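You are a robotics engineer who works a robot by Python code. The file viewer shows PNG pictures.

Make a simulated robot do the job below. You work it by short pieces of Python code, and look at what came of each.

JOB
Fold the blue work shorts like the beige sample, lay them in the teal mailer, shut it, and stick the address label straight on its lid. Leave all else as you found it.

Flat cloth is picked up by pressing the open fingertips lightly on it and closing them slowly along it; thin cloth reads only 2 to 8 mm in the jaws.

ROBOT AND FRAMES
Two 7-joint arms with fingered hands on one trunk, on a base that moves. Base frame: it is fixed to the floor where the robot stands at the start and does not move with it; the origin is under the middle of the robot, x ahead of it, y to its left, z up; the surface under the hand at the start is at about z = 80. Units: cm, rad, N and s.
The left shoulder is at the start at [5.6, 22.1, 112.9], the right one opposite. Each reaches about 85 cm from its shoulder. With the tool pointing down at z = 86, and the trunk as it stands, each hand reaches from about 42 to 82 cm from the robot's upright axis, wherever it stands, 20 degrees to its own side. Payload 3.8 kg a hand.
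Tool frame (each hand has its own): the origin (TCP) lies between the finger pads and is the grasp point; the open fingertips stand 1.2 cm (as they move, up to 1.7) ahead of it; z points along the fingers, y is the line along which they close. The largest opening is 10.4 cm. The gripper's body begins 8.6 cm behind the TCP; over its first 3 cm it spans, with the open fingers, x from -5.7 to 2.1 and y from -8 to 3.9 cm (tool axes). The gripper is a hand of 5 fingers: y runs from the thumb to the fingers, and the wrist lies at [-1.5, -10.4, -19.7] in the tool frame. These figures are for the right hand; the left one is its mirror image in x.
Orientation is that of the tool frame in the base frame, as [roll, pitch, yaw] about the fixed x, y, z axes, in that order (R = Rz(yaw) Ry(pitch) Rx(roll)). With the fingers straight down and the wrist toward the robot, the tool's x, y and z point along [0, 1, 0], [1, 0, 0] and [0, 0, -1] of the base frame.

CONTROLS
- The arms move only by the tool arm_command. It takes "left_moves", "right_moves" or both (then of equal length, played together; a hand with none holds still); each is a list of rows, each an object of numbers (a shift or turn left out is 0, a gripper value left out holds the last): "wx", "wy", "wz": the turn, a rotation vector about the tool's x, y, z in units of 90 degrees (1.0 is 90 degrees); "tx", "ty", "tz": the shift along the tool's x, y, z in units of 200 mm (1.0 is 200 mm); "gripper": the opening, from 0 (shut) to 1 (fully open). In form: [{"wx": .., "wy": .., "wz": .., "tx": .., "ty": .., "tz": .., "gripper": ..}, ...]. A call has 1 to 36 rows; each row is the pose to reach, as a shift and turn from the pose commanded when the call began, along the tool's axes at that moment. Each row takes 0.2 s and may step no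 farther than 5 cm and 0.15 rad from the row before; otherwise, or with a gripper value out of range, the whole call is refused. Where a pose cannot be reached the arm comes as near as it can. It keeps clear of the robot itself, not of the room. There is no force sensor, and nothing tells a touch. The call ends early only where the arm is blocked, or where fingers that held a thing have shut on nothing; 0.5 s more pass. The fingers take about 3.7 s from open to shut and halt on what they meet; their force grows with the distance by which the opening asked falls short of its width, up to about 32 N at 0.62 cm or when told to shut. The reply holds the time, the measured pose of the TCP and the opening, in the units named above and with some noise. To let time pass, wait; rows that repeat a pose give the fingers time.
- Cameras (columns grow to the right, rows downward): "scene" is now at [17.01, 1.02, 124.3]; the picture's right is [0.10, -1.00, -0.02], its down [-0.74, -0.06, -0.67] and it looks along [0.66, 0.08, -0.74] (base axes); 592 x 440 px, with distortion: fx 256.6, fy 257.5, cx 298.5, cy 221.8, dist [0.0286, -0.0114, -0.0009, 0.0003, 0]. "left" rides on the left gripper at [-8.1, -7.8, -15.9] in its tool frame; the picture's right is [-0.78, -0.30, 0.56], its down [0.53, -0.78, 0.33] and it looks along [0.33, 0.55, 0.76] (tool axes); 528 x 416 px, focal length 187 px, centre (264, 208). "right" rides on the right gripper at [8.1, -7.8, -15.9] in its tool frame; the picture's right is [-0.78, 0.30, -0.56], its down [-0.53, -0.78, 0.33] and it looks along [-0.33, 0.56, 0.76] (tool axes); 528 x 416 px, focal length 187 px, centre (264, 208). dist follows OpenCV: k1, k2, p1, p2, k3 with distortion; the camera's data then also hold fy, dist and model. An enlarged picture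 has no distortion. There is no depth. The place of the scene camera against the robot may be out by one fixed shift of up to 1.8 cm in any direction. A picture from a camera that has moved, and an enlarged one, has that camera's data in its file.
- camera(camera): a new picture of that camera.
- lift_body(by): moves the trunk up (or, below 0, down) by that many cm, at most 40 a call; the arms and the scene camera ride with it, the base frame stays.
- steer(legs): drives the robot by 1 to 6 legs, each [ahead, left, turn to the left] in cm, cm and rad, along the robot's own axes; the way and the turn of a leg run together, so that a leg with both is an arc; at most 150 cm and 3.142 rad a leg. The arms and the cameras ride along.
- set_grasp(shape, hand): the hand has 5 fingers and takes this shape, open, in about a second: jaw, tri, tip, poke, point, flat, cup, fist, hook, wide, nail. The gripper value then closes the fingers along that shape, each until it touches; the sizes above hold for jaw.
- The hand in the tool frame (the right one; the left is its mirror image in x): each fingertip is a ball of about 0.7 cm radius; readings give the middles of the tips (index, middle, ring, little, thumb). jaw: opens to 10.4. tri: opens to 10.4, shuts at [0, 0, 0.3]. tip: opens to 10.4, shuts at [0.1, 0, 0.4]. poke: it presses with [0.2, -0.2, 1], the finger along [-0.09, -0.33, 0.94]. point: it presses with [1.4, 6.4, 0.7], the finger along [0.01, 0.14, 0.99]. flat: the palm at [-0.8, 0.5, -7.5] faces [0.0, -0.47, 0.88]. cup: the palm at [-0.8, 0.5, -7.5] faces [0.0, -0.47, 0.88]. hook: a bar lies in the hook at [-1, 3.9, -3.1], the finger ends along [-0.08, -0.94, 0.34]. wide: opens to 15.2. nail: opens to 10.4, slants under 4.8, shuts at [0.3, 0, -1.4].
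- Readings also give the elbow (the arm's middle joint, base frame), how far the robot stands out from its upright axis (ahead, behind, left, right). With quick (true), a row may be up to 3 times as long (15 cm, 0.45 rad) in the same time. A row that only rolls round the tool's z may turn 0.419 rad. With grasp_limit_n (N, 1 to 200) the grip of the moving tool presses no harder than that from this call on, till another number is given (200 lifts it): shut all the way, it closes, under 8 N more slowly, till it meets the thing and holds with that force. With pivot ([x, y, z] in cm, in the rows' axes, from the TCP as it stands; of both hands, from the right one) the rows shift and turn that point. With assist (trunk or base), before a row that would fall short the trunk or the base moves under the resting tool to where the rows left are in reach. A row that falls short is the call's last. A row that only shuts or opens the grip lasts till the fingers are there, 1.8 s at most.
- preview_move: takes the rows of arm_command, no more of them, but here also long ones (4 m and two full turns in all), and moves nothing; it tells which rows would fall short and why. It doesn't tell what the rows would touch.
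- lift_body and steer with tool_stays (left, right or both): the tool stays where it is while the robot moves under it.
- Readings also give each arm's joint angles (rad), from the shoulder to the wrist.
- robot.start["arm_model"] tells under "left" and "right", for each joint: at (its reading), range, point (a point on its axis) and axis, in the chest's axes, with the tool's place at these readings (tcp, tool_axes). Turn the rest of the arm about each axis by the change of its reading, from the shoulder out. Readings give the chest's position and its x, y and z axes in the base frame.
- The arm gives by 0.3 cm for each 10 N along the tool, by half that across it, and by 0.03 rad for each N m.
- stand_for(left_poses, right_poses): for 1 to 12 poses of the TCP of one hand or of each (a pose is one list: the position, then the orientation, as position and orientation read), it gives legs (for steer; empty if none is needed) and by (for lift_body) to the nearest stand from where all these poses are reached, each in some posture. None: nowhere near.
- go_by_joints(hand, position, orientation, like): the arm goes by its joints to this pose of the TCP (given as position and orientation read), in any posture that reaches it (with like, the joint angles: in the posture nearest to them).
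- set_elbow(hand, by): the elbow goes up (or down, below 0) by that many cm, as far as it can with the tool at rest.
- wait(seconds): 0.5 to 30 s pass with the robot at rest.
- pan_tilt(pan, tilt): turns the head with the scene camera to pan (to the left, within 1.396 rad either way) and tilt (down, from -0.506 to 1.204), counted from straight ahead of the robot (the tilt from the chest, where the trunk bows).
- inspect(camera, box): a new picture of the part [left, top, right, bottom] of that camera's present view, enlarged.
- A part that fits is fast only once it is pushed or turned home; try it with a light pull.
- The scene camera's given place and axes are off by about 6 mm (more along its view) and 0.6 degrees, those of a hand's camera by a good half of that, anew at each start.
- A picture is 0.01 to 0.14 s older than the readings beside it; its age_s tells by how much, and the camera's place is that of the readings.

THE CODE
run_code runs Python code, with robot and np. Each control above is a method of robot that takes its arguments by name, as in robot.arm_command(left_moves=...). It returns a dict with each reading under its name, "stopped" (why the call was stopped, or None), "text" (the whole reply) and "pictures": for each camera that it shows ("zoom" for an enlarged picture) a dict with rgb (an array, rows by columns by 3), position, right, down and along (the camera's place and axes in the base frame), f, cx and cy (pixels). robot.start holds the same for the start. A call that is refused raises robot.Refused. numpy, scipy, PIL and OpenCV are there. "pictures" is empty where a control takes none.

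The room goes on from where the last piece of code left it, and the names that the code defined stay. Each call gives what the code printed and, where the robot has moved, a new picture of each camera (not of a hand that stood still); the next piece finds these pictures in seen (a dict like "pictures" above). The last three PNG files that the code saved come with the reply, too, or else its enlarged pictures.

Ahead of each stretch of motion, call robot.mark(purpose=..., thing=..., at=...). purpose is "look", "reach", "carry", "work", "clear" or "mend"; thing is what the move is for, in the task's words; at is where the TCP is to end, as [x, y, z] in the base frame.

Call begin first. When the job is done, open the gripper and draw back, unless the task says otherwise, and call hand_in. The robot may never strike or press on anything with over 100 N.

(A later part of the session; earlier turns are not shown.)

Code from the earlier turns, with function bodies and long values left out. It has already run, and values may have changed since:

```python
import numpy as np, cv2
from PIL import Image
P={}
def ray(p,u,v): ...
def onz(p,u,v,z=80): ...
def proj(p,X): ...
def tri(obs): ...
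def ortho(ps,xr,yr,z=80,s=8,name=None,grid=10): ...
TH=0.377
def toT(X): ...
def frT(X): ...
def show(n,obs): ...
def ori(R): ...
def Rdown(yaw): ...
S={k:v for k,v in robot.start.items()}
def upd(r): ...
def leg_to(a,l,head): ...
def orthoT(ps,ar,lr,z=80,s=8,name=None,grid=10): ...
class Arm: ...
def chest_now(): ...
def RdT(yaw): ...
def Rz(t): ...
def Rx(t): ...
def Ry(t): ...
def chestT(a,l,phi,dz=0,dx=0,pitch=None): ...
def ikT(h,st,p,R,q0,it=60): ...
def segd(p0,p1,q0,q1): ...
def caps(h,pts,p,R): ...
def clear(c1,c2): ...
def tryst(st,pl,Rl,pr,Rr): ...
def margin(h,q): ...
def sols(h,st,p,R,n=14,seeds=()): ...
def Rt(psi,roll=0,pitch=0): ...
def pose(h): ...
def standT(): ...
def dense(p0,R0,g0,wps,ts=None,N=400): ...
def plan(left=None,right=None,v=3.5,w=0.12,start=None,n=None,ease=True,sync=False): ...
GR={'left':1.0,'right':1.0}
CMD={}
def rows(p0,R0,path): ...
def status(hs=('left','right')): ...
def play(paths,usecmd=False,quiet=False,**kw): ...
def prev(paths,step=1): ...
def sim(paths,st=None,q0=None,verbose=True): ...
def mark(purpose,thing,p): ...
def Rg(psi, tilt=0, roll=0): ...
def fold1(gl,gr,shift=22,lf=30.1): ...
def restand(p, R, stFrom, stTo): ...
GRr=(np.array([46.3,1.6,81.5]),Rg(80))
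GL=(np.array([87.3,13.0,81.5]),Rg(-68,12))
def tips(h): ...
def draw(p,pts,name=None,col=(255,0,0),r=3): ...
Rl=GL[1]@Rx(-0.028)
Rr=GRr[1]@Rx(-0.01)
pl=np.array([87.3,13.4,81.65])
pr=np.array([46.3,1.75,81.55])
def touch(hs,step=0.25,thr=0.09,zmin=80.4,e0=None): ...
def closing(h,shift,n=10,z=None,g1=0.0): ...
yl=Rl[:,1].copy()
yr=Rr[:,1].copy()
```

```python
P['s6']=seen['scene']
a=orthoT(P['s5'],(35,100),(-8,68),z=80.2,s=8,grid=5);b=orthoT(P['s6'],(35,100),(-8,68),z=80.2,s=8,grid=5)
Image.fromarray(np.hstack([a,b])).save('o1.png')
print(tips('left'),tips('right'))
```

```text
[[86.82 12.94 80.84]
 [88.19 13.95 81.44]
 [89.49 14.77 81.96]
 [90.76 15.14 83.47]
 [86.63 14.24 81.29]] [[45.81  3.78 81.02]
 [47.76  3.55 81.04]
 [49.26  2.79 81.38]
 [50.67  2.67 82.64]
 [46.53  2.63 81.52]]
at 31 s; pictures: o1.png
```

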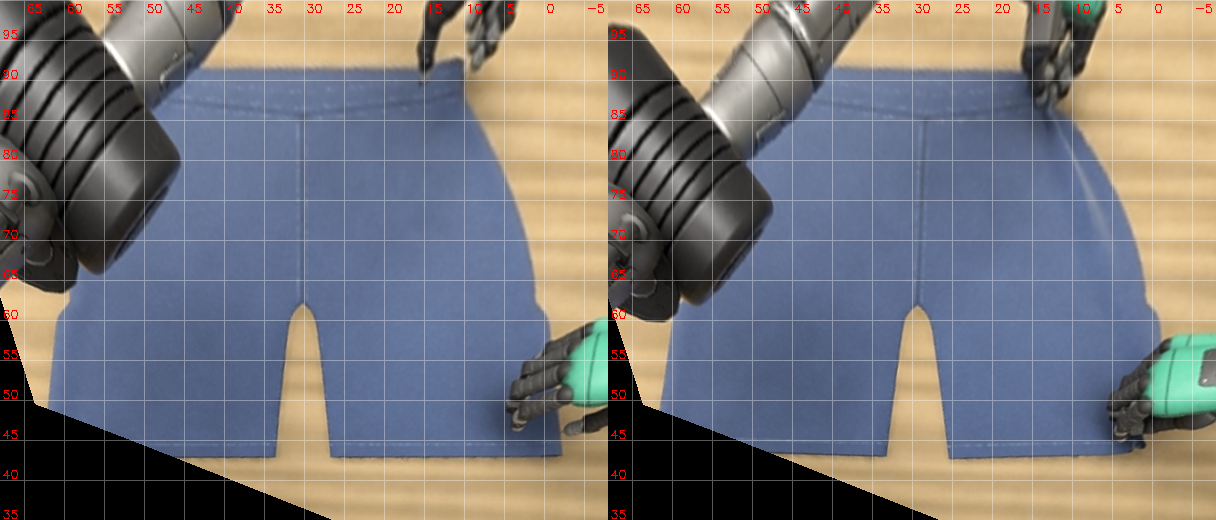

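```python
up=plan(left=[([87.0,15.6,85.2],Rg(-71,12)),([87.5,18.6,90.3],Rg(-78,12,-4))],
        right=[([46.9,9.0,91.5],Rg(82)),([47.7,19.6,103.2],Rg(86,0,-4))],start=CMD,sync=True,v=1.8)
print(len(up['left']),[round(float(np.linalg.norm(a[0]-b[0])),1) for a,b in zip(up['left'],up['right'])])
q,_=sim(up)
s2={h:(up[h][-1][0]+np.array([-0.8,20,0]),up[h][-1][1]) for h in up}
dn=plan(left=[([87.4,40.6,86.5],Rg(-84,13,-20)),([87.6,42.6,83.0],Rg(-88,14,-35))],right=[([47.6,48.5,93],Rg(88,0,-14)),([48,55,83.2],Rg(90,0,-28))],start=s2,sync=True,v=1.8)
st=standT(); sim(dn,(st[0]-0.8,st[1]+20,st[2]),q)
r=robot.preview_move(**{h+'_moves':rows(*CMD[h],up[h]) for h in up}); print(r['text'][:200])
if 'short' not in r['text']:
    mark('work','blue work shorts',[87.5,18.6,90.3]); r=play(up,usecmd=True)
```

```text
18 [42.0, 41.9, 41.7, 41.5, 41.4, 41.3, 41.2, 41.1, 41.1, 41.1, 41.1, 41.2, 41.2, 41.4, 41.5, 41.6, 41.8, 41.9]
worst {'left': 0.01, 'right': 0.01} margin {'left': 0.65, 'right': 0.52} clear 19.1 elbow z {'left': 101, 'right': 103} {'left': [1.28, 0.4, -0.62, 0.91, 1.08, -1.17, -0.78], 'right': [1.6, 0.5, -1.12, 1.88, 1.9, -1.49, -0.57]}
worst {'left': 0.02, 'right': 0.02} margin {'left': 0.69, 'right': 0.26} clear 3.2 elbow z {'left': 97, 'right': 107} {'left': [0.99, 0.4, -0.2, 0.72, 1.67, -1.06, -1.62], 'right': [1.55, -0.14, -1.64, 1.55, 1.44, -1.38, -0.35]}
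every row is in reach
left fingertips at the last pose, as now bent (base frame): [[74.6, 48.2, 89.8], [75.8, 49.5, 90.4], [77.0, 50.6, 90.8], [78.1, 51.3, 92.4], [74.2, 49.4, 90.3]]
right fingertips 
left [87.49 18.54 90.37] w=0.13 err=[-0.01 -0.06  0.07] rot=[-0.     0.001  0.005] q [1.279, 0.387, -0.609, 0.908, 1.07, -1.169, -0.778]
right [ 47.67  19.66 103.22] w=0.19 err=[-0.03  0.06  0.02] rot=[0.007 0.002 0.   ] q [1.604, 0.51, -1.121, 1.885, 1.906, -1.484, -0.567]
at 36 s; pictures: scene, right, left
```

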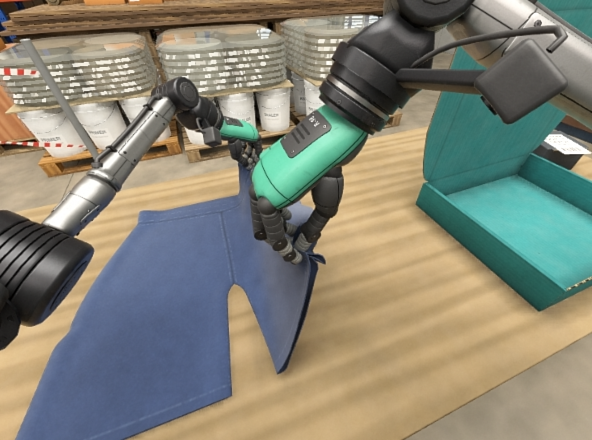

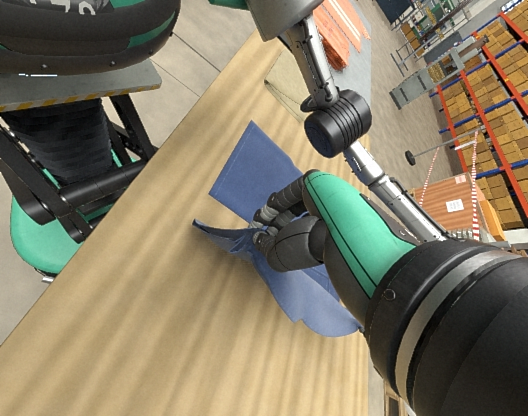

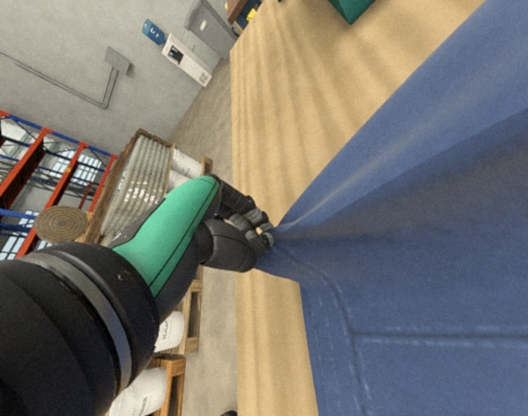

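```python
st=standT(); print(st)
mark('work','blue work shorts',[86.4,38.6,90.3])
r=upd(robot.steer(legs=[leg_to(st[0]-1.1,st[1]+20,TH+st[2])])); CMD.clear(); print(r['stopped'],standT()); status()
```

```text
(np.float64(13.849629128159641), np.float64(33.784041691491446), -0.473)
None (np.float64(12.63288642377332), np.float64(54.561068360178254), -0.473)
left [86.58 39.12 90.35] w=0.13 q [1.279, 0.387, -0.609, 0.906, 1.07, -1.169, -0.778]
right [ 46.78  40.08 103.2 ] w=0.19 q [1.607, 0.508, -1.124, 1.887, 1.899, -1.487, -0.565]
at 38 s; pictures: scene, right, left
```

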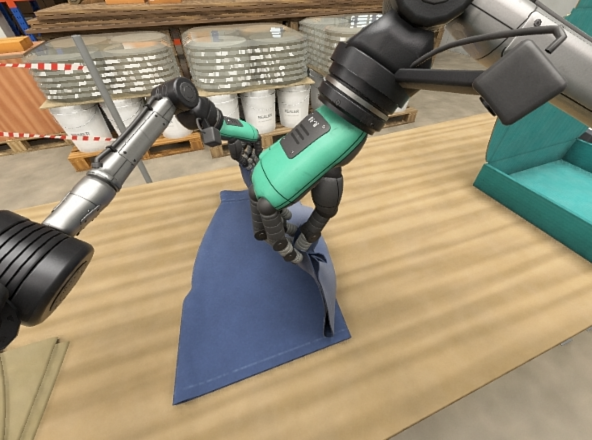

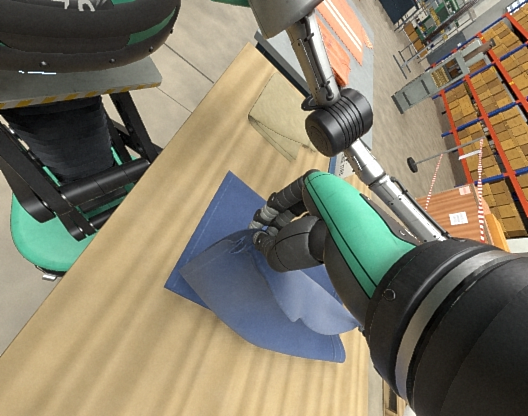

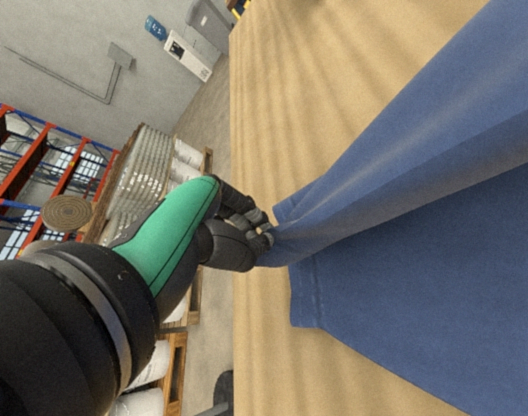

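```python
P['s7']=seen['scene'];P['r7']=seen['right'];P['l7']=seen['left']
a=orthoT(P['s7'],(35,100),(18,68),z=80.2,s=8,grid=5);b=orthoT(P['l7'],(35,100),(18,68),z=80.4,s=8,grid=5);c=orthoT(P['r7'],(35,100),(18,68),z=80.0,s=8,grid=5)
Image.fromarray(np.hstack([a,b,c])).save('o1.png')
Image.fromarray(robot.inspect(camera='right',box=[150,200,380,380])['pictures']['zoom']['rgb']).save('o2.png')
Image.fromarray(robot.inspect(camera='scene',box=[0,310,120,440])['pictures']['zoom']['rgb']).save('o3.png')
```

```text
at 39 s; pictures: o1.png, o2.png, o3.png
```

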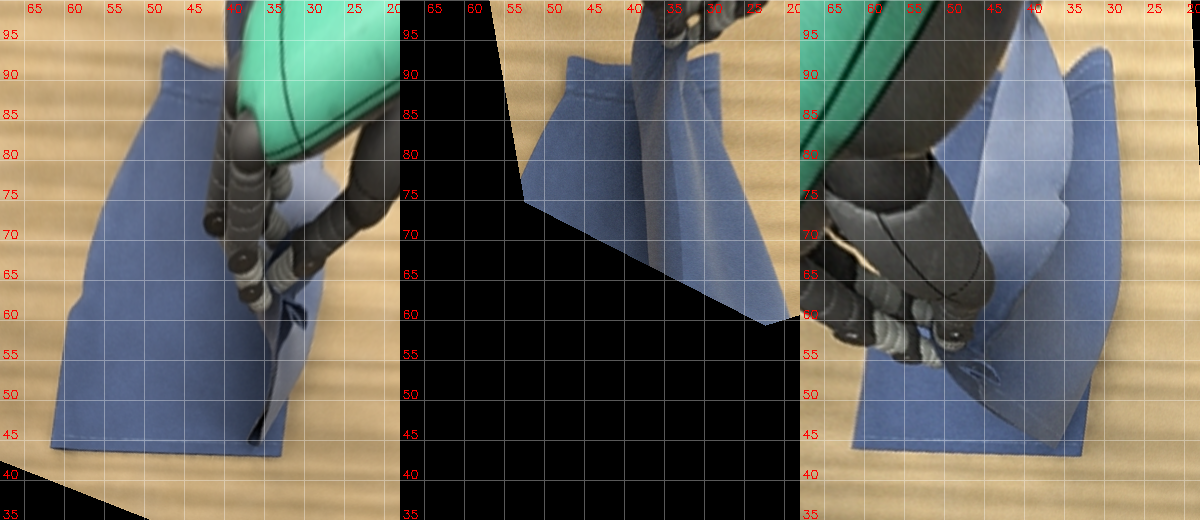

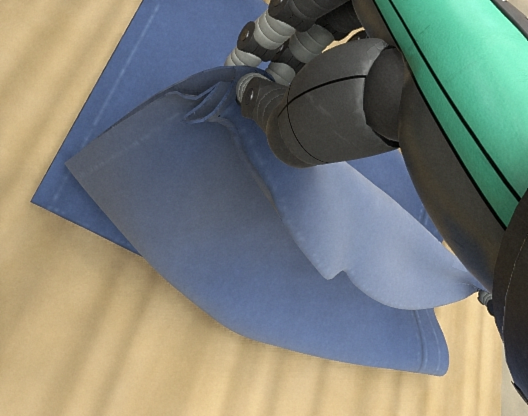

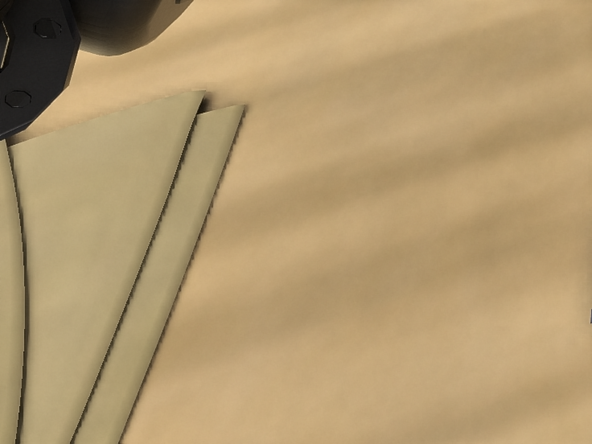

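```python
def lowest(h,p,R,opened=False):
    sx=1 if h=='right' else -1
    pts={'cam':([8.1*sx,-7.8,-15.9],3.2),'wrist':([-1.5*sx,-10.4,-19.7],5.0),'thumbbase':([0,-4.5,-8.5],2.3),'thumbmid':([0,-3.0 if not opened else -5.5,-3.5],1.2),'knuckle':([0,3.0,-8.0],1.5),'little':([-4.5*sx,2,-5],1.2),'body':([-1.8*sx,-5,-11.5],4)}
    return {k:round(float((p+R@np.array(v))[2]-r),1) for k,(v,r) in pts.items()}
for rr in (-25,-35):
    dn=plan(left=[([87.2,41.2,87],Rg(-84,13,-21)),([87.6,42.5,83.0],Rg(-88,14,-38))],right=[([47.1,48.3,93],Rg(88,0,rr/2)),([47.4,54.9,83.0],Rg(90,0,rr))],sync=True,v=1.8)
    sim(dn); r=robot.preview_move(**{h+'_moves':rows(*pose(h),dn[h]) for h in dn}); print(r['text'].split('left fingertips')[0])
    print(lowest('left',*dn['left'][-1][:2]),lowest('right',*dn['right'][-1][:2]))
```

```text
worst {'left': 0.02, 'right': 0.01} margin {'left': 0.58, 'right': 0.33} clear 3.6 elbow z {'left': 97, 'right': 107} {'left': [1.03, 0.36, -0.16, 0.61, 1.69, -1.08, -1.71], 'right': [1.52, -0.07, -1.62, 1.61, 1.44, -1.35, -0.37]}
every row is in reach

{'cam': 85.9, 'wrist': 87.0, 'thumbbase': 84.5, 'thumbmid': 82.6, 'knuckle': 89.5, 'little': 87.6, 'body': 85.1} {'cam': 97.5, 'wrist': 100.2, 'thumbbase': 90.3, 'thumbmid': 86.2, 'knuckle': 87.5, 'little': 85.5, 'body': 91.5}
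worst {'left': 0.02, 'right': 0.01} margin {'left': 0.58, 'right': 0.2} clear 1.4 elbow z {'left': 97, 'right': 108} {'left': [1.03, 0.36, -0.16, 0.61, 1.69, -1.08, -1.71], 'right': [1.58, -0.2, -1.68, 1.51, 1.44, -1.45, -0.32]}
every row is in reach

{'cam': 85.9, 'wrist': 87.0, 'thumbbase': 84.5, 'thumbmid': 82.6, 'knuckle': 89.5, 'little': 87.6, 'body': 85.1} {'cam': 97.3, 'wrist': 100.1, 'thumbbase': 90.2, 'thumbmid': 86.4, 'knuckle': 86.3, 'little': 84.7, 'body': 91.3}
at 39 s; pictures: scene
```

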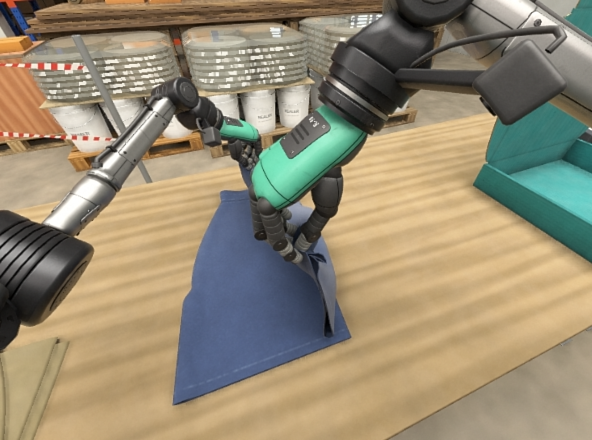

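```python
dn=plan(left=[([87.2,41.2,87],Rg(-84,13,-21)),([87.6,42.5,83.0],Rg(-88,14,-38))],right=[([47.1,48.3,93],Rg(88,0,-15)),([47.4,54.9,83.0],Rg(90,0,-30))],sync=True,v=1.8)
mark('work','blue work shorts',[47.4,54.9,83])
r=play(dn)
```

```text
left [87.52 42.39 83.02] w=0.13 err=[-0.08 -0.11  0.02] rot=[-0.    -0.    -0.001] q [1.012, 0.363, -0.148, 0.644, 1.679, -1.08, -1.693]
right [47.42 54.82 83.04] w=0.06 err=[ 0.02 -0.08  0.04] rot=[ 0.002 -0.003  0.001] q [1.501, -0.133, -1.609, 1.571, 1.379, -1.445, -0.333]
at 42 s; pictures: scene, right, left
```

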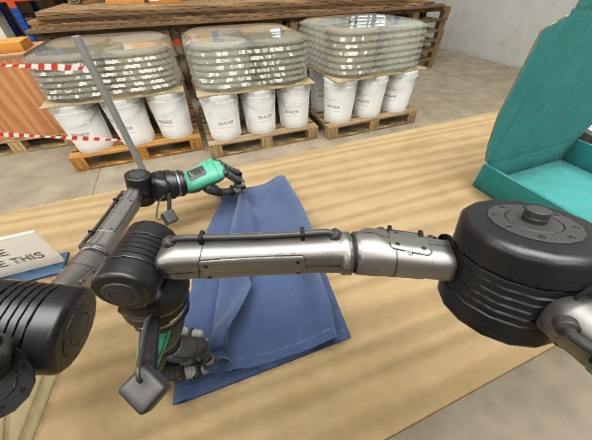

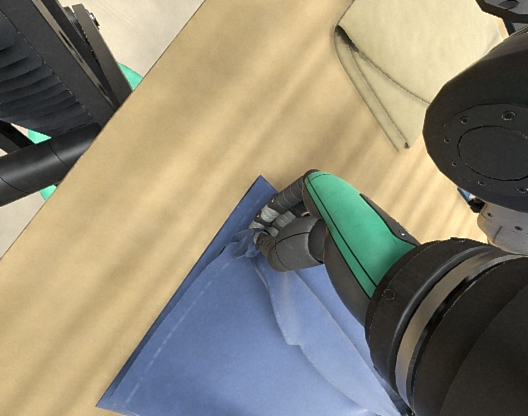

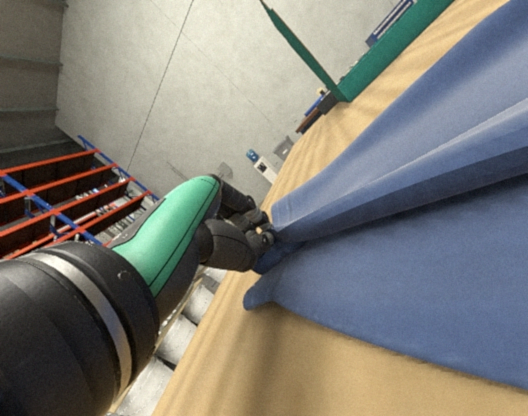

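```python
P['s8']=seen['scene'];P['r8']=seen['right'];P['l8']=seen['left']
a=orthoT(P['s8'],(35,100),(18,68),z=80.4,s=8,grid=5);c=orthoT(P['r8'],(35,100),(18,68),z=80.3,s=8,grid=5)
Image.fromarray(np.hstack([a,c])).save('o1.png')
Image.fromarray(robot.inspect(camera='right',box=[170,170,430,416])['pictures']['zoom']['rgb']).save('o2.png')
Image.fromarray(robot.inspect(camera='scene',box=[190,155,320,250])['pictures']['zoom']['rgb']).save('o3.png')
```

```text
at 42 s; pictures: o1.png, o2.png, o3.png
```

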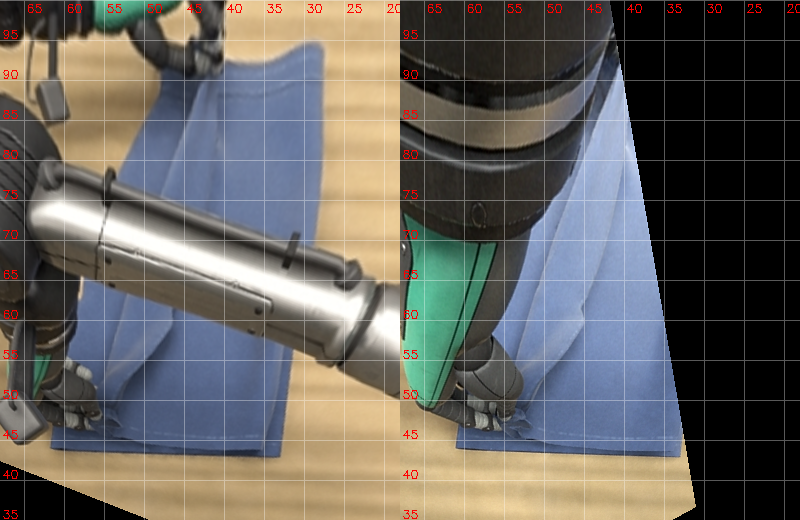

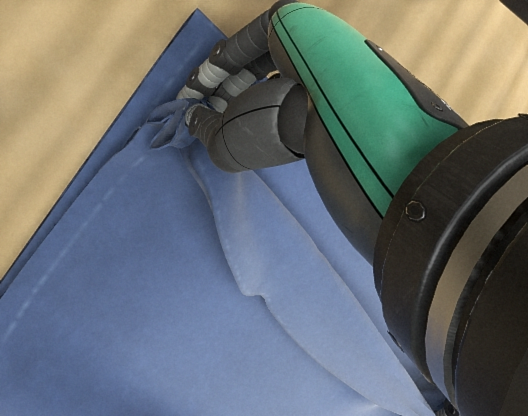

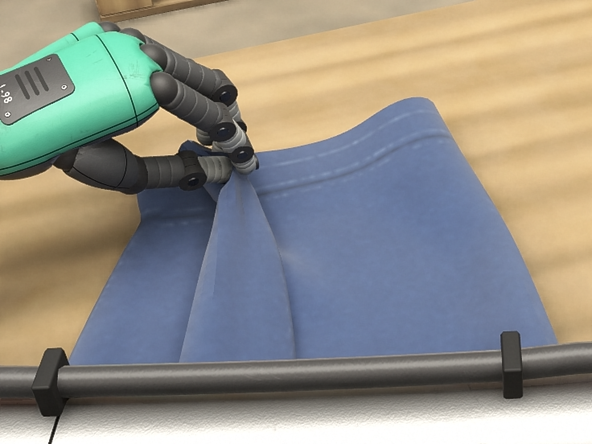

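```python
re=plan(left=[([87.2,40.5,87],Rg(-82,13,-21)),([87.2,37.5,91.0],Rg(-76,14,-8))],right=[([47.3,45.5,93.5],Rg(88,0,-15)),([47.4,36.0,103.4],Rg(86,0,-4))],start=CMD,sync=True,v=2.4)
sim(re); r=robot.preview_move(**{h+'_moves':rows(*CMD[h],re[h]) for h in re}); print(r['text'].split('left fingertips')[0])
if 'short' not in r['text']:
    mark('mend','blue work shorts',[47.4,36,103.4]); r=play(re,usecmd=True)
    s=robot.camera(camera='scene')['pictures']['scene']; c=robot.camera(camera='right')['pictures']['right']
    Image.fromarray(np.hstack([orthoT(s,(35,100),(18,68),z=80.3,s=8,grid=5),orthoT(c,(35,100),(18,68),z=80.2,s=8,grid=5)])).save('o1.png')
```

```text
worst {'left': 0.02, 'right': 0.02} margin {'left': 0.61, 'right': 0.3} clear 3.3 elbow z {'left': 97, 'right': 106} {'left': [1.28, 0.36, -0.59, 0.89, 1.06, -1.09, -0.76], 'right': [1.56, 0.56, -1.06, 1.83, 1.91, -1.57, -0.67]}
every row is in reach

left [87.19 37.43 91.03] w=0.13 err=[-0.01 -0.07  0.03] rot=[-0.003  0.003 -0.001] q [1.265, 0.367, -0.578, 0.911, 1.049, -1.103, -0.757]
right [ 47.34  35.95 103.4 ] w=0.04 err=[-0.06 -0.05  0.  ] rot=[-0.003 -0.002  0.   ] q [1.548, 0.555, -1.042, 1.848, 1.894, -1.573, -0.648]
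at 47 s; pictures: scene, right, left, o1.png
```

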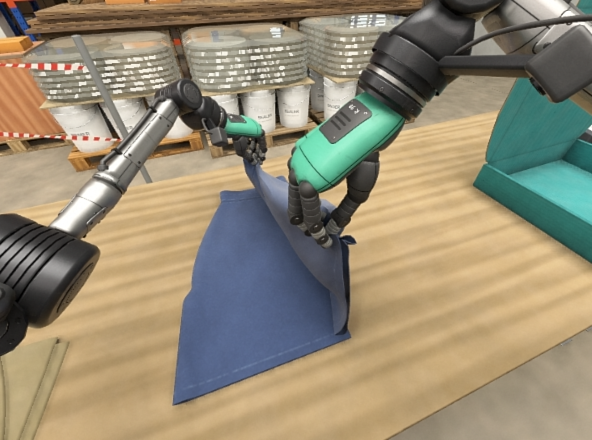

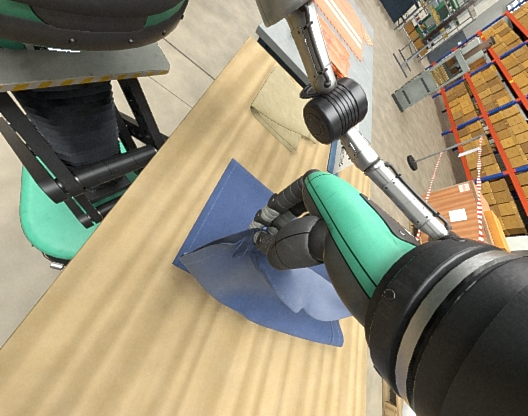

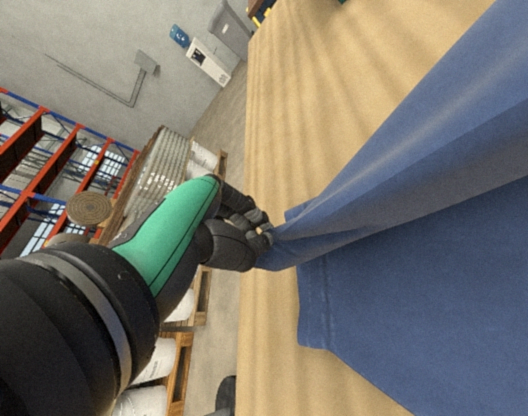

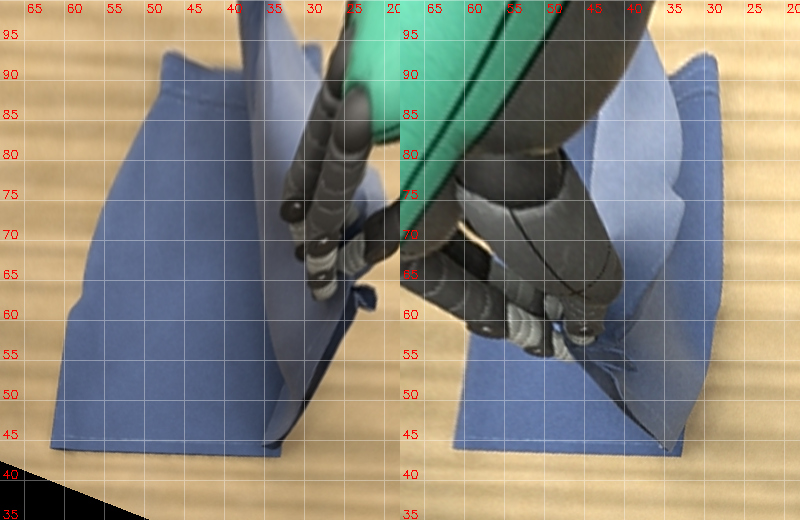

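```python
P['a']=robot.inspect(camera='scene',box=[290,270,390,345])['pictures']['zoom']
P['b']=robot.inspect(camera='right',box=[160,210,270,300])['pictures']['zoom']
```

```text
at 47 s; pictures: 087_zoom.png, 088_zoom.png
```

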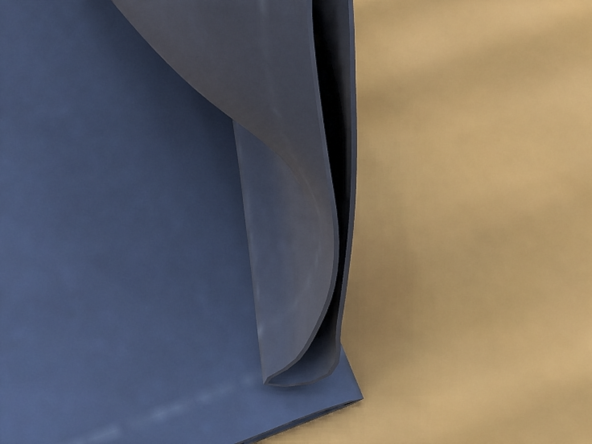

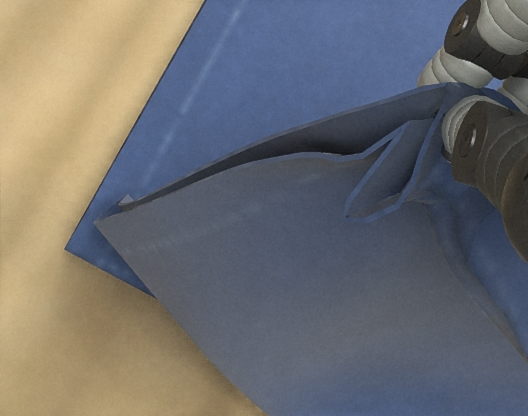

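```python
re=plan(left=[([87.0,35.5,92.4],Rg(-74,14,-6))],right=[([47.6,34.0,106.0],Rg(86,0,-4))],start=CMD,sync=True,v=1.2)
r=robot.preview_move(**{h+'_moves':rows(*CMD[h],re[h]) for h in re}); print(r['text'].split('left fingertips')[0])
if 'short' not in r['text']:
    mark('mend','blue work shorts',[47.6,34,106]); r=play(re,usecmd=True)
    P['a']=robot.inspect(camera='scene',box=[290,250,410,350])['pictures']['zoom']
    P['b']=robot.inspect(camera='right',box=[160,210,270,300])['pictures']['zoom']
```

```text
every row is in reach

left [86.92 35.43 92.43] w=0.13 err=[-0.08 -0.07  0.03] rot=[-0.003  0.    -0.005] q [1.328, 0.312, -0.618, 0.864, 0.986, -1.119, -0.684]
right [ 47.55  33.92 106.05] w=0.04 err=[-0.05 -0.08  0.05] rot=[-0.003 -0.002  0.   ] q [1.585, 0.565, -1.002, 1.792, 1.939, -1.637, -0.674]
at 48 s; pictures: scene, right, left, 091_zoom.png, 092_zoom.png
```

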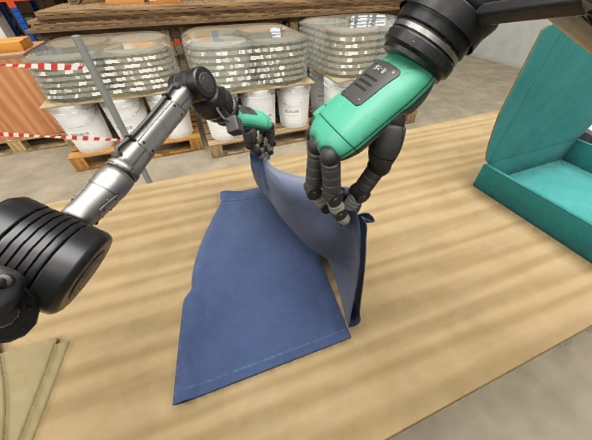

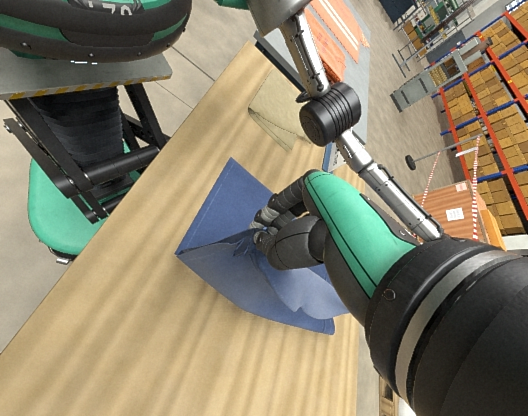

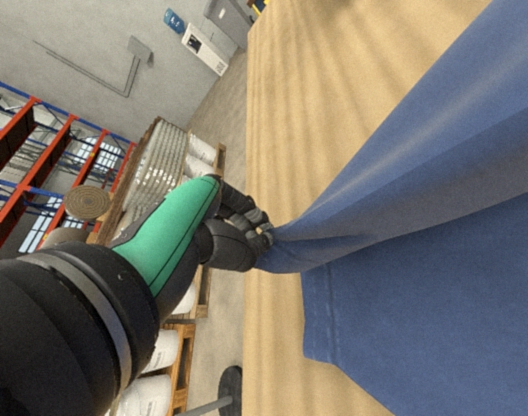

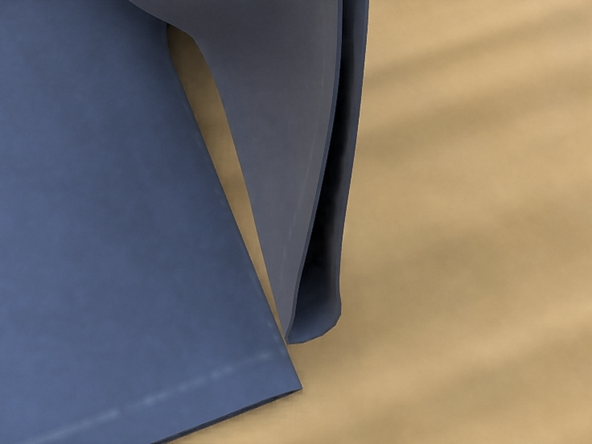

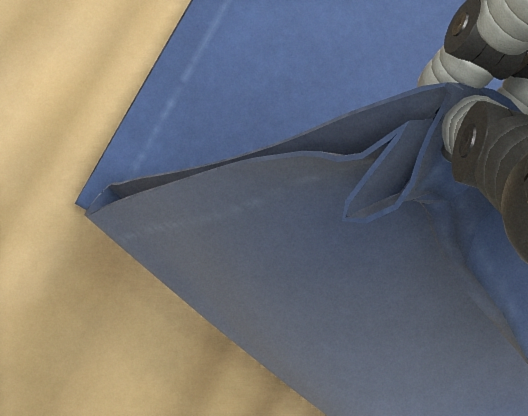

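```python
dn=plan(left=[([87.3,40.0,87.4],Rg(-82,13,-22)),([87.6,42.4,83.0],Rg(-88,14,-38))],right=[([47.4,45.2,94.3],Rg(88,0,-16)),([47.3,54.5,83.0],Rg(90,0,-30))],start=CMD,sync=True,v=2.0)
print([round(float(np.linalg.norm(a[0]-b[0])),1) for a,b in zip(dn['left'],dn['right'])])
mark('work','blue work shorts',[47.3,54.5,83])
r=play(dn,usecmd=True)
s=robot.camera(camera='scene')['pictures']['scene']; c=robot.camera(camera='right')['pictures']['right']
Image.fromarray(np.hstack([orthoT(s,(35,100),(18,68),z=80.3,s=8,grid=5),orthoT(c,(35,100),(18,68),z=80.2,s=8,grid=5)])).save('o1.png')
Image.fromarray(robot.inspect(camera='scene',box=[170,280,370,430])['pictures']['zoom']['rgb']).save('o2.png')
```

```text
[41.6, 41.5, 41.3, 41.2, 41.0, 40.9, 40.9, 40.8, 40.8, 40.8, 40.9, 41.0, 41.1, 41.3, 41.5, 41.8, 42.0, 42.1]
left [87.54 42.35 83.06] w=0.13 err=[-0.06 -0.05  0.06] rot=[ 0.003  0.001 -0.002] q [1.012, 0.368, -0.171, 0.646, 1.695, -1.073, -1.688]
right [47.22 54.46 83.02] w=0.04 err=[-0.08 -0.04  0.02] rot=[ 0. -0. -0.] q [1.491, -0.119, -1.604, 1.583, 1.372, -1.454, -0.333]
at 52 s; pictures: scene, right, left, o1.png, o2.png
```

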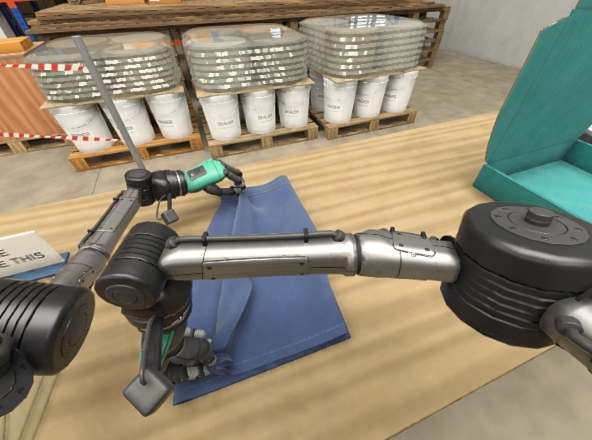

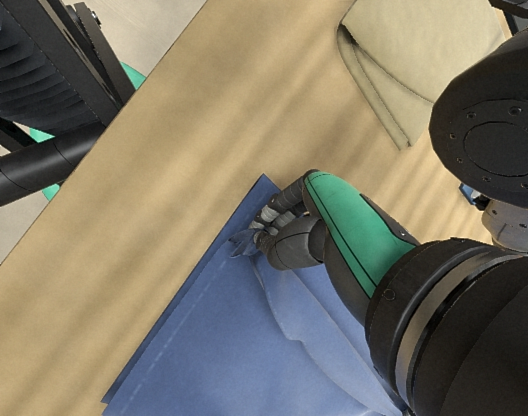

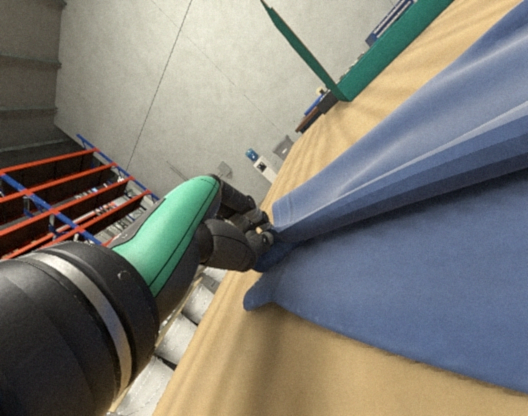

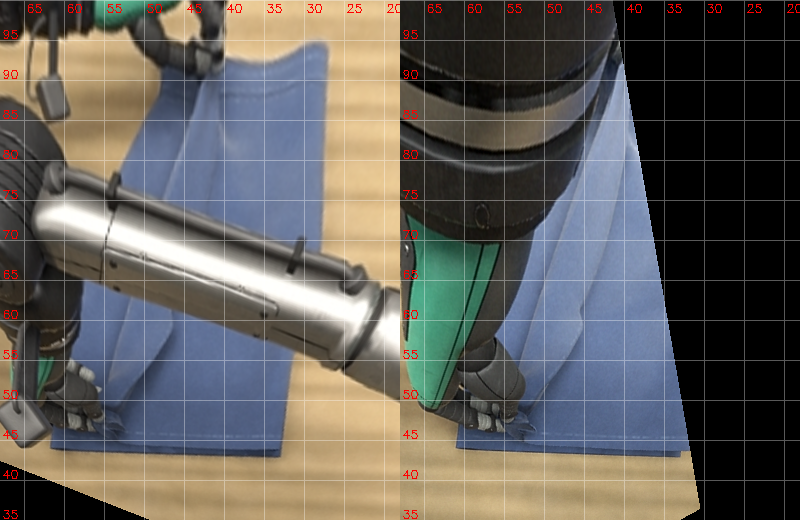

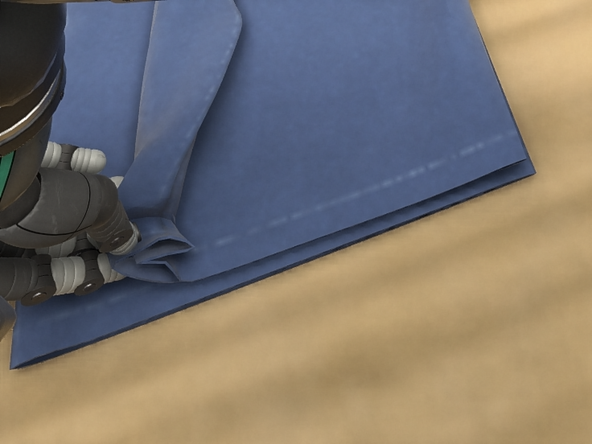

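```python
sw=plan(left=[([87.6,42.8,83.1],Rg(-88,14,-35),0.25),([87.6,47,82.9],Rg(-86,14,-22),0.3),([87.4,53,83.0],Rg(-82,14,-12),0.3),([85,57,88],Rg(-70,12,-5),0.3)],
        right=[([47.3,54.9,83.1],Rg(90,0,-27),0.25),([47.6,59.5,82.7],Rg(90,0,-12),0.3),([47.8,65,82.8],Rg(90,0,0),0.3),([46,64,88],Rg(90,0,5),0.3)],start=CMD,sync=True,n=20,ease=False)
sw={}
wl=[([87.6,42.8,83.1],Rg(-88,14,-35),0.25),([87.6,47,82.9],Rg(-86,14,-22),0.3),([87.4,53,83.0],Rg(-82,14,-12),0.3),([86,56,87],Rg(-78,12,-8),0.3)]
wr=[([47.3,54.9,83.1],Rg(90,0,-27),0.25),([47.6,59.5,82.7],Rg(90,0,-12),0.3),([47.8,64.5,82.8],Rg(90,0,0),0.3),([46,63,87],Rg(90,0,6),0.3)]
def timed(h,wps,ns,start=None):
    p0,R0=start or CMD.get(h) or pose(h)
    ts=np.r_[0,np.cumsum(ns)]/sum(ns); n=sum(ns)
    u,ps,Rs,gs=dense(p0,R0,GR[h],wps,ts,N=n+1)
    return [(ps[i],Rs[i].as_matrix(),float(gs[i])) for i in range(1,n+1)]
sw={'left':timed('left',wl,[5,4,4,3]),'right':timed('right',wr,[5,4,4,3])}
sim(sw); r=robot.preview_move(**{h+'_moves':rows(*CMD[h],sw[h]) for h in sw}); print(r['text'].split('left fingertips')[0])
```

```text
worst {'left': 0.02, 'right': 0.01} margin {'left': 0.59, 'right': 0.29} clear 3.2 elbow z {'left': 97, 'right': 100} {'left': [0.93, 0.76, -0.38, 1.2, 1.34, -1.19, -0.97], 'right': [1.27, 0.03, -1.41, 1.73, 1.45, -1.09, -0.47]}
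every row is in reach
at 52 s; pictures: scene
```

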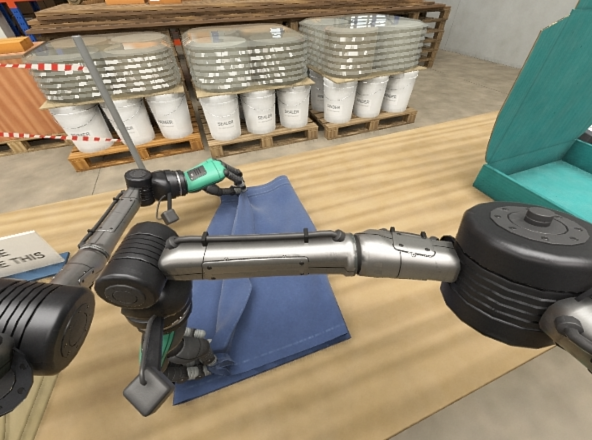

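```python
wl=[([87.6,42.8,83.4],Rg(-88,14,-35),0.25),([87.6,47,83.3],Rg(-86,14,-22),0.3),([87.4,53,83.3],Rg(-82,14,-12),0.3),([86,56,87],Rg(-78,12,-8),0.3)]
sw={'left':timed('left',wl,[5,4,4,3]),'right':timed('right',wr,[5,4,4,3])}
mark('clear','blue work shorts',[46,63,87])
r=play(sw,usecmd=True)
s=robot.camera(camera='scene')['pictures']['scene']; c=robot.camera(camera='right')['pictures']['right']; l=robot.camera(camera='left')['pictures']['left']
Image.fromarray(np.hstack([orthoT(x,(35,100),(18,68),z=80.4,s=8,grid=5) for x in (s,c,l)])).save('o1.png')
```

```text
left [85.96 55.96 87.01] w=3.06 err=[-0.04 -0.04  0.01] rot=[-0.002 -0.004  0.002] q [0.913, 0.77, -0.375, 1.223, 1.349, -1.185, -0.965]
right [45.93 62.97 87.06] w=3.1 err=[-0.07 -0.03  0.06] rot=[ 0.002 -0.003  0.002] q [1.339, 0.042, -1.47, 1.747, 1.496, -1.019, -0.45]
at 56 s; pictures: scene, right, left, o1.png
```

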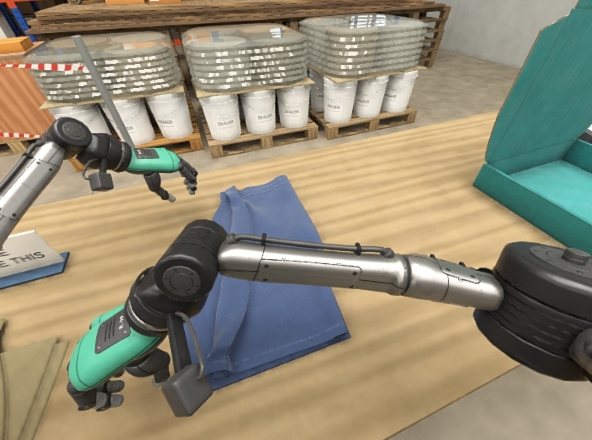

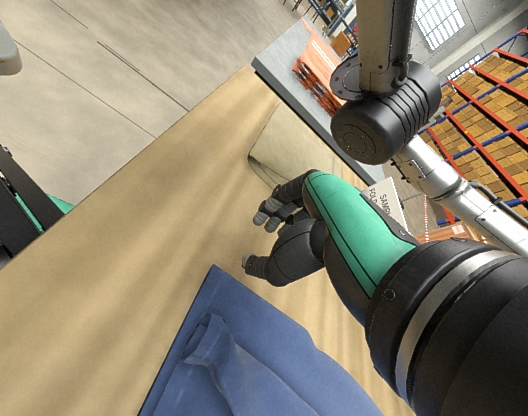

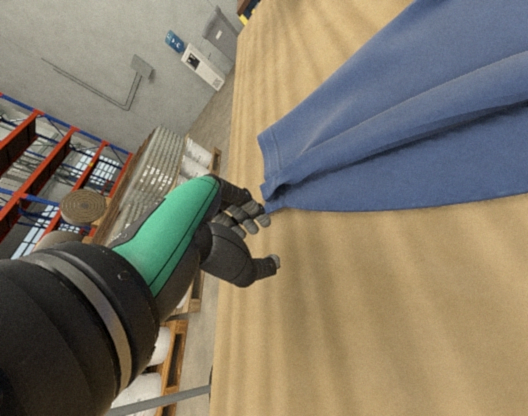

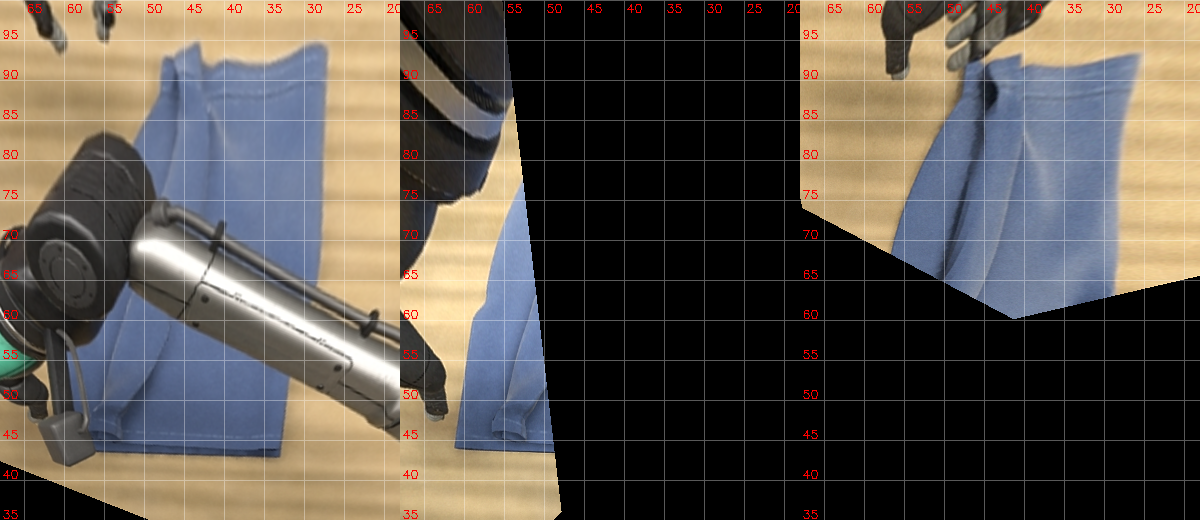

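```python
P['s9']=s;P['r9']=c;P['l9']=l
P['a']=robot.inspect(camera='right',box=[150,270,340,416])['pictures']['zoom']
P['b']=robot.inspect(camera='left',box=[240,40,528,260])['pictures']['zoom']
P['c']=robot.inspect(camera='scene',box=[200,165,300,240])['pictures']['zoom']
```

```text
at 56 s; pictures: 106_zoom.png, 107_zoom.png, 108_zoom.png
```

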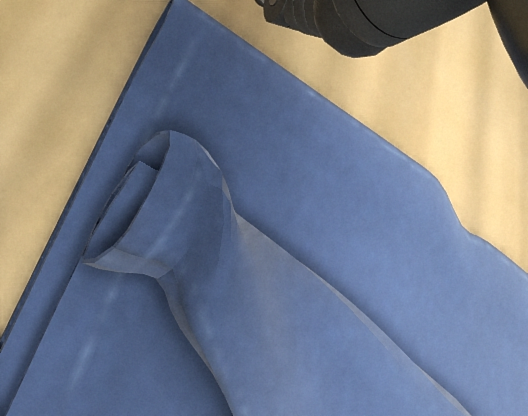

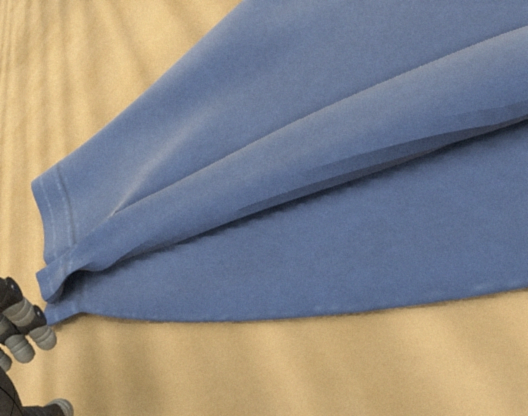

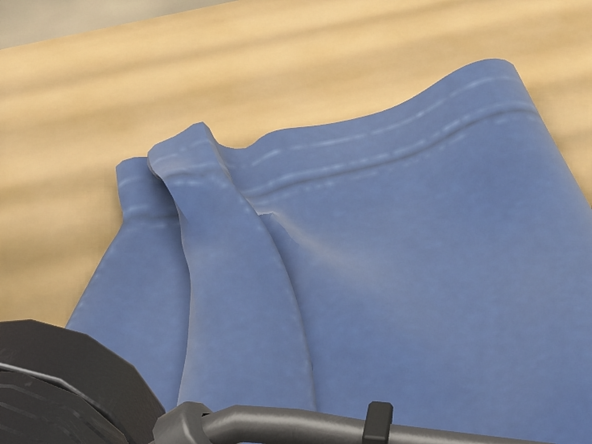

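```python
Rbl=Rg(-92,10,0); Rbr=Rg(80,0,0)
wl=[([81,44,87],Rg(-88,10,-2),0.14),([78,37.8,84.5],Rbl,0.12),([78,37.8,82.0],Rbl),([81,49,82.0],Rbl),([82.5,55,82.4],Rbl),([82.5,57.5,86],Rg(-85,10,-4))]
wr=[([54,49,87],Rg(84),0.14),([58,42.0,84.5],Rbr,0.12),([58,42.0,81.9],Rbr),([61,55,81.9],Rbr),([62,61.5,82.3],Rbr),([60,62,86.5],Rg(82))]
ns=[6,3,3,9,4,3]
sw={'left':timed('left',wl,ns),'right':timed('right',wr,ns)}
sim(sw); r=robot.preview_move(**{h+'_moves':rows(*CMD[h],sw[h]) for h in sw}); print(r['text'].split('left fingertips')[0])
print(max(np.linalg.norm(np.diff([x[0] for x in sw[h]],axis=0),axis=1).max() for h in sw))
```

```text
worst {'left': 0.02, 'right': 0.02} margin {'left': 0.72, 'right': 0.09} clear 2.8 elbow z {'left': 98, 'right': 102} {'left': [0.86, 0.83, -0.39, 1.31, 1.41, -1.26, -1.02], 'right': [1.44, -0.26, -1.41, 1.06, 1.6, -1.11, -0.7]}
every row is in reach

3.4378406337923764
at 56 s; pictures: scene
```

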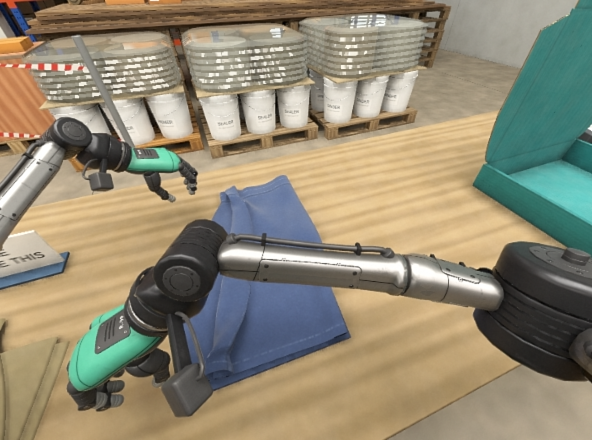

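```python
mark('mend','blue work shorts',[62,61.5,82.3])
r=play({h:sw[h][:18] for h in sw},usecmd=True)
```

```text
left [79.66 44.18 82.06] w=1.27 err=[-0.09 -0.08  0.06] rot=[-0.001  0.002 -0.002] q [0.99, 0.557, -0.574, 1.215, 1.206, -1.241, -0.969]
right [59.72 49.53 81.95] w=1.2 err=[-0.13 -0.04  0.05] rot=[0.006 0.001 0.002] q [1.339, 0.077, -1.384, 1.272, 1.609, -1.117, -0.815]
at 61 s; pictures: scene, right, left
```

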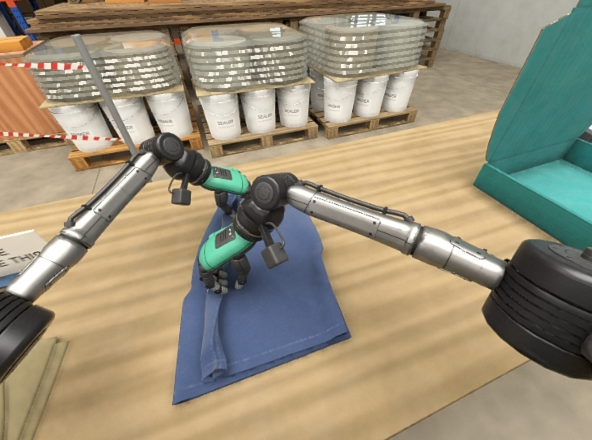

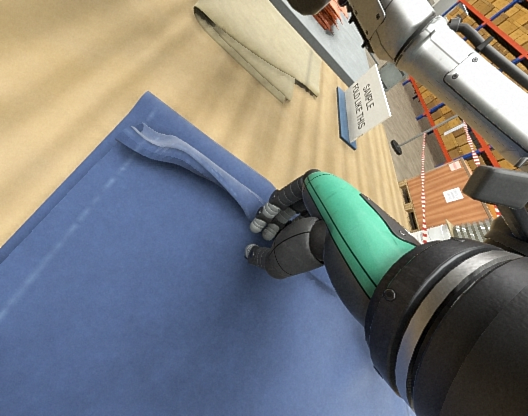

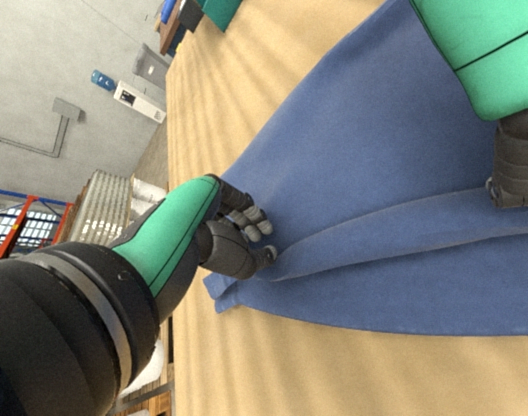

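```python
r=play({h:sw[h][18:] for h in sw},usecmd=True)
def views(ar=(35,100),lr=(18,68),z=80.4,s=8,cams=('scene','right','left'),name='o1.png'):
    ps=[robot.camera(camera=c)['pictures'][c] for c in cams]
    Image.fromarray(np.hstack([orthoT(x,ar,lr,z=z,s=s,grid=5) for x in ps])).save(name); return ps
ps=views()
```

```text
left [82.48 57.42 86.05] w=1.27 err=[-0.02 -0.08  0.05] rot=[-0.     0.001 -0.003] q [0.857, 0.834, -0.384, 1.316, 1.414, -1.272, -1.026]
right [59.93 61.98 86.58] w=1.2 err=[-0.07 -0.02  0.08] rot=[-0.001 -0.004  0.   ] q [1.517, -0.239, -1.515, 1.091, 1.723, -1.037, -0.684]
at 63 s; pictures: scene, right, left, o1.png
```

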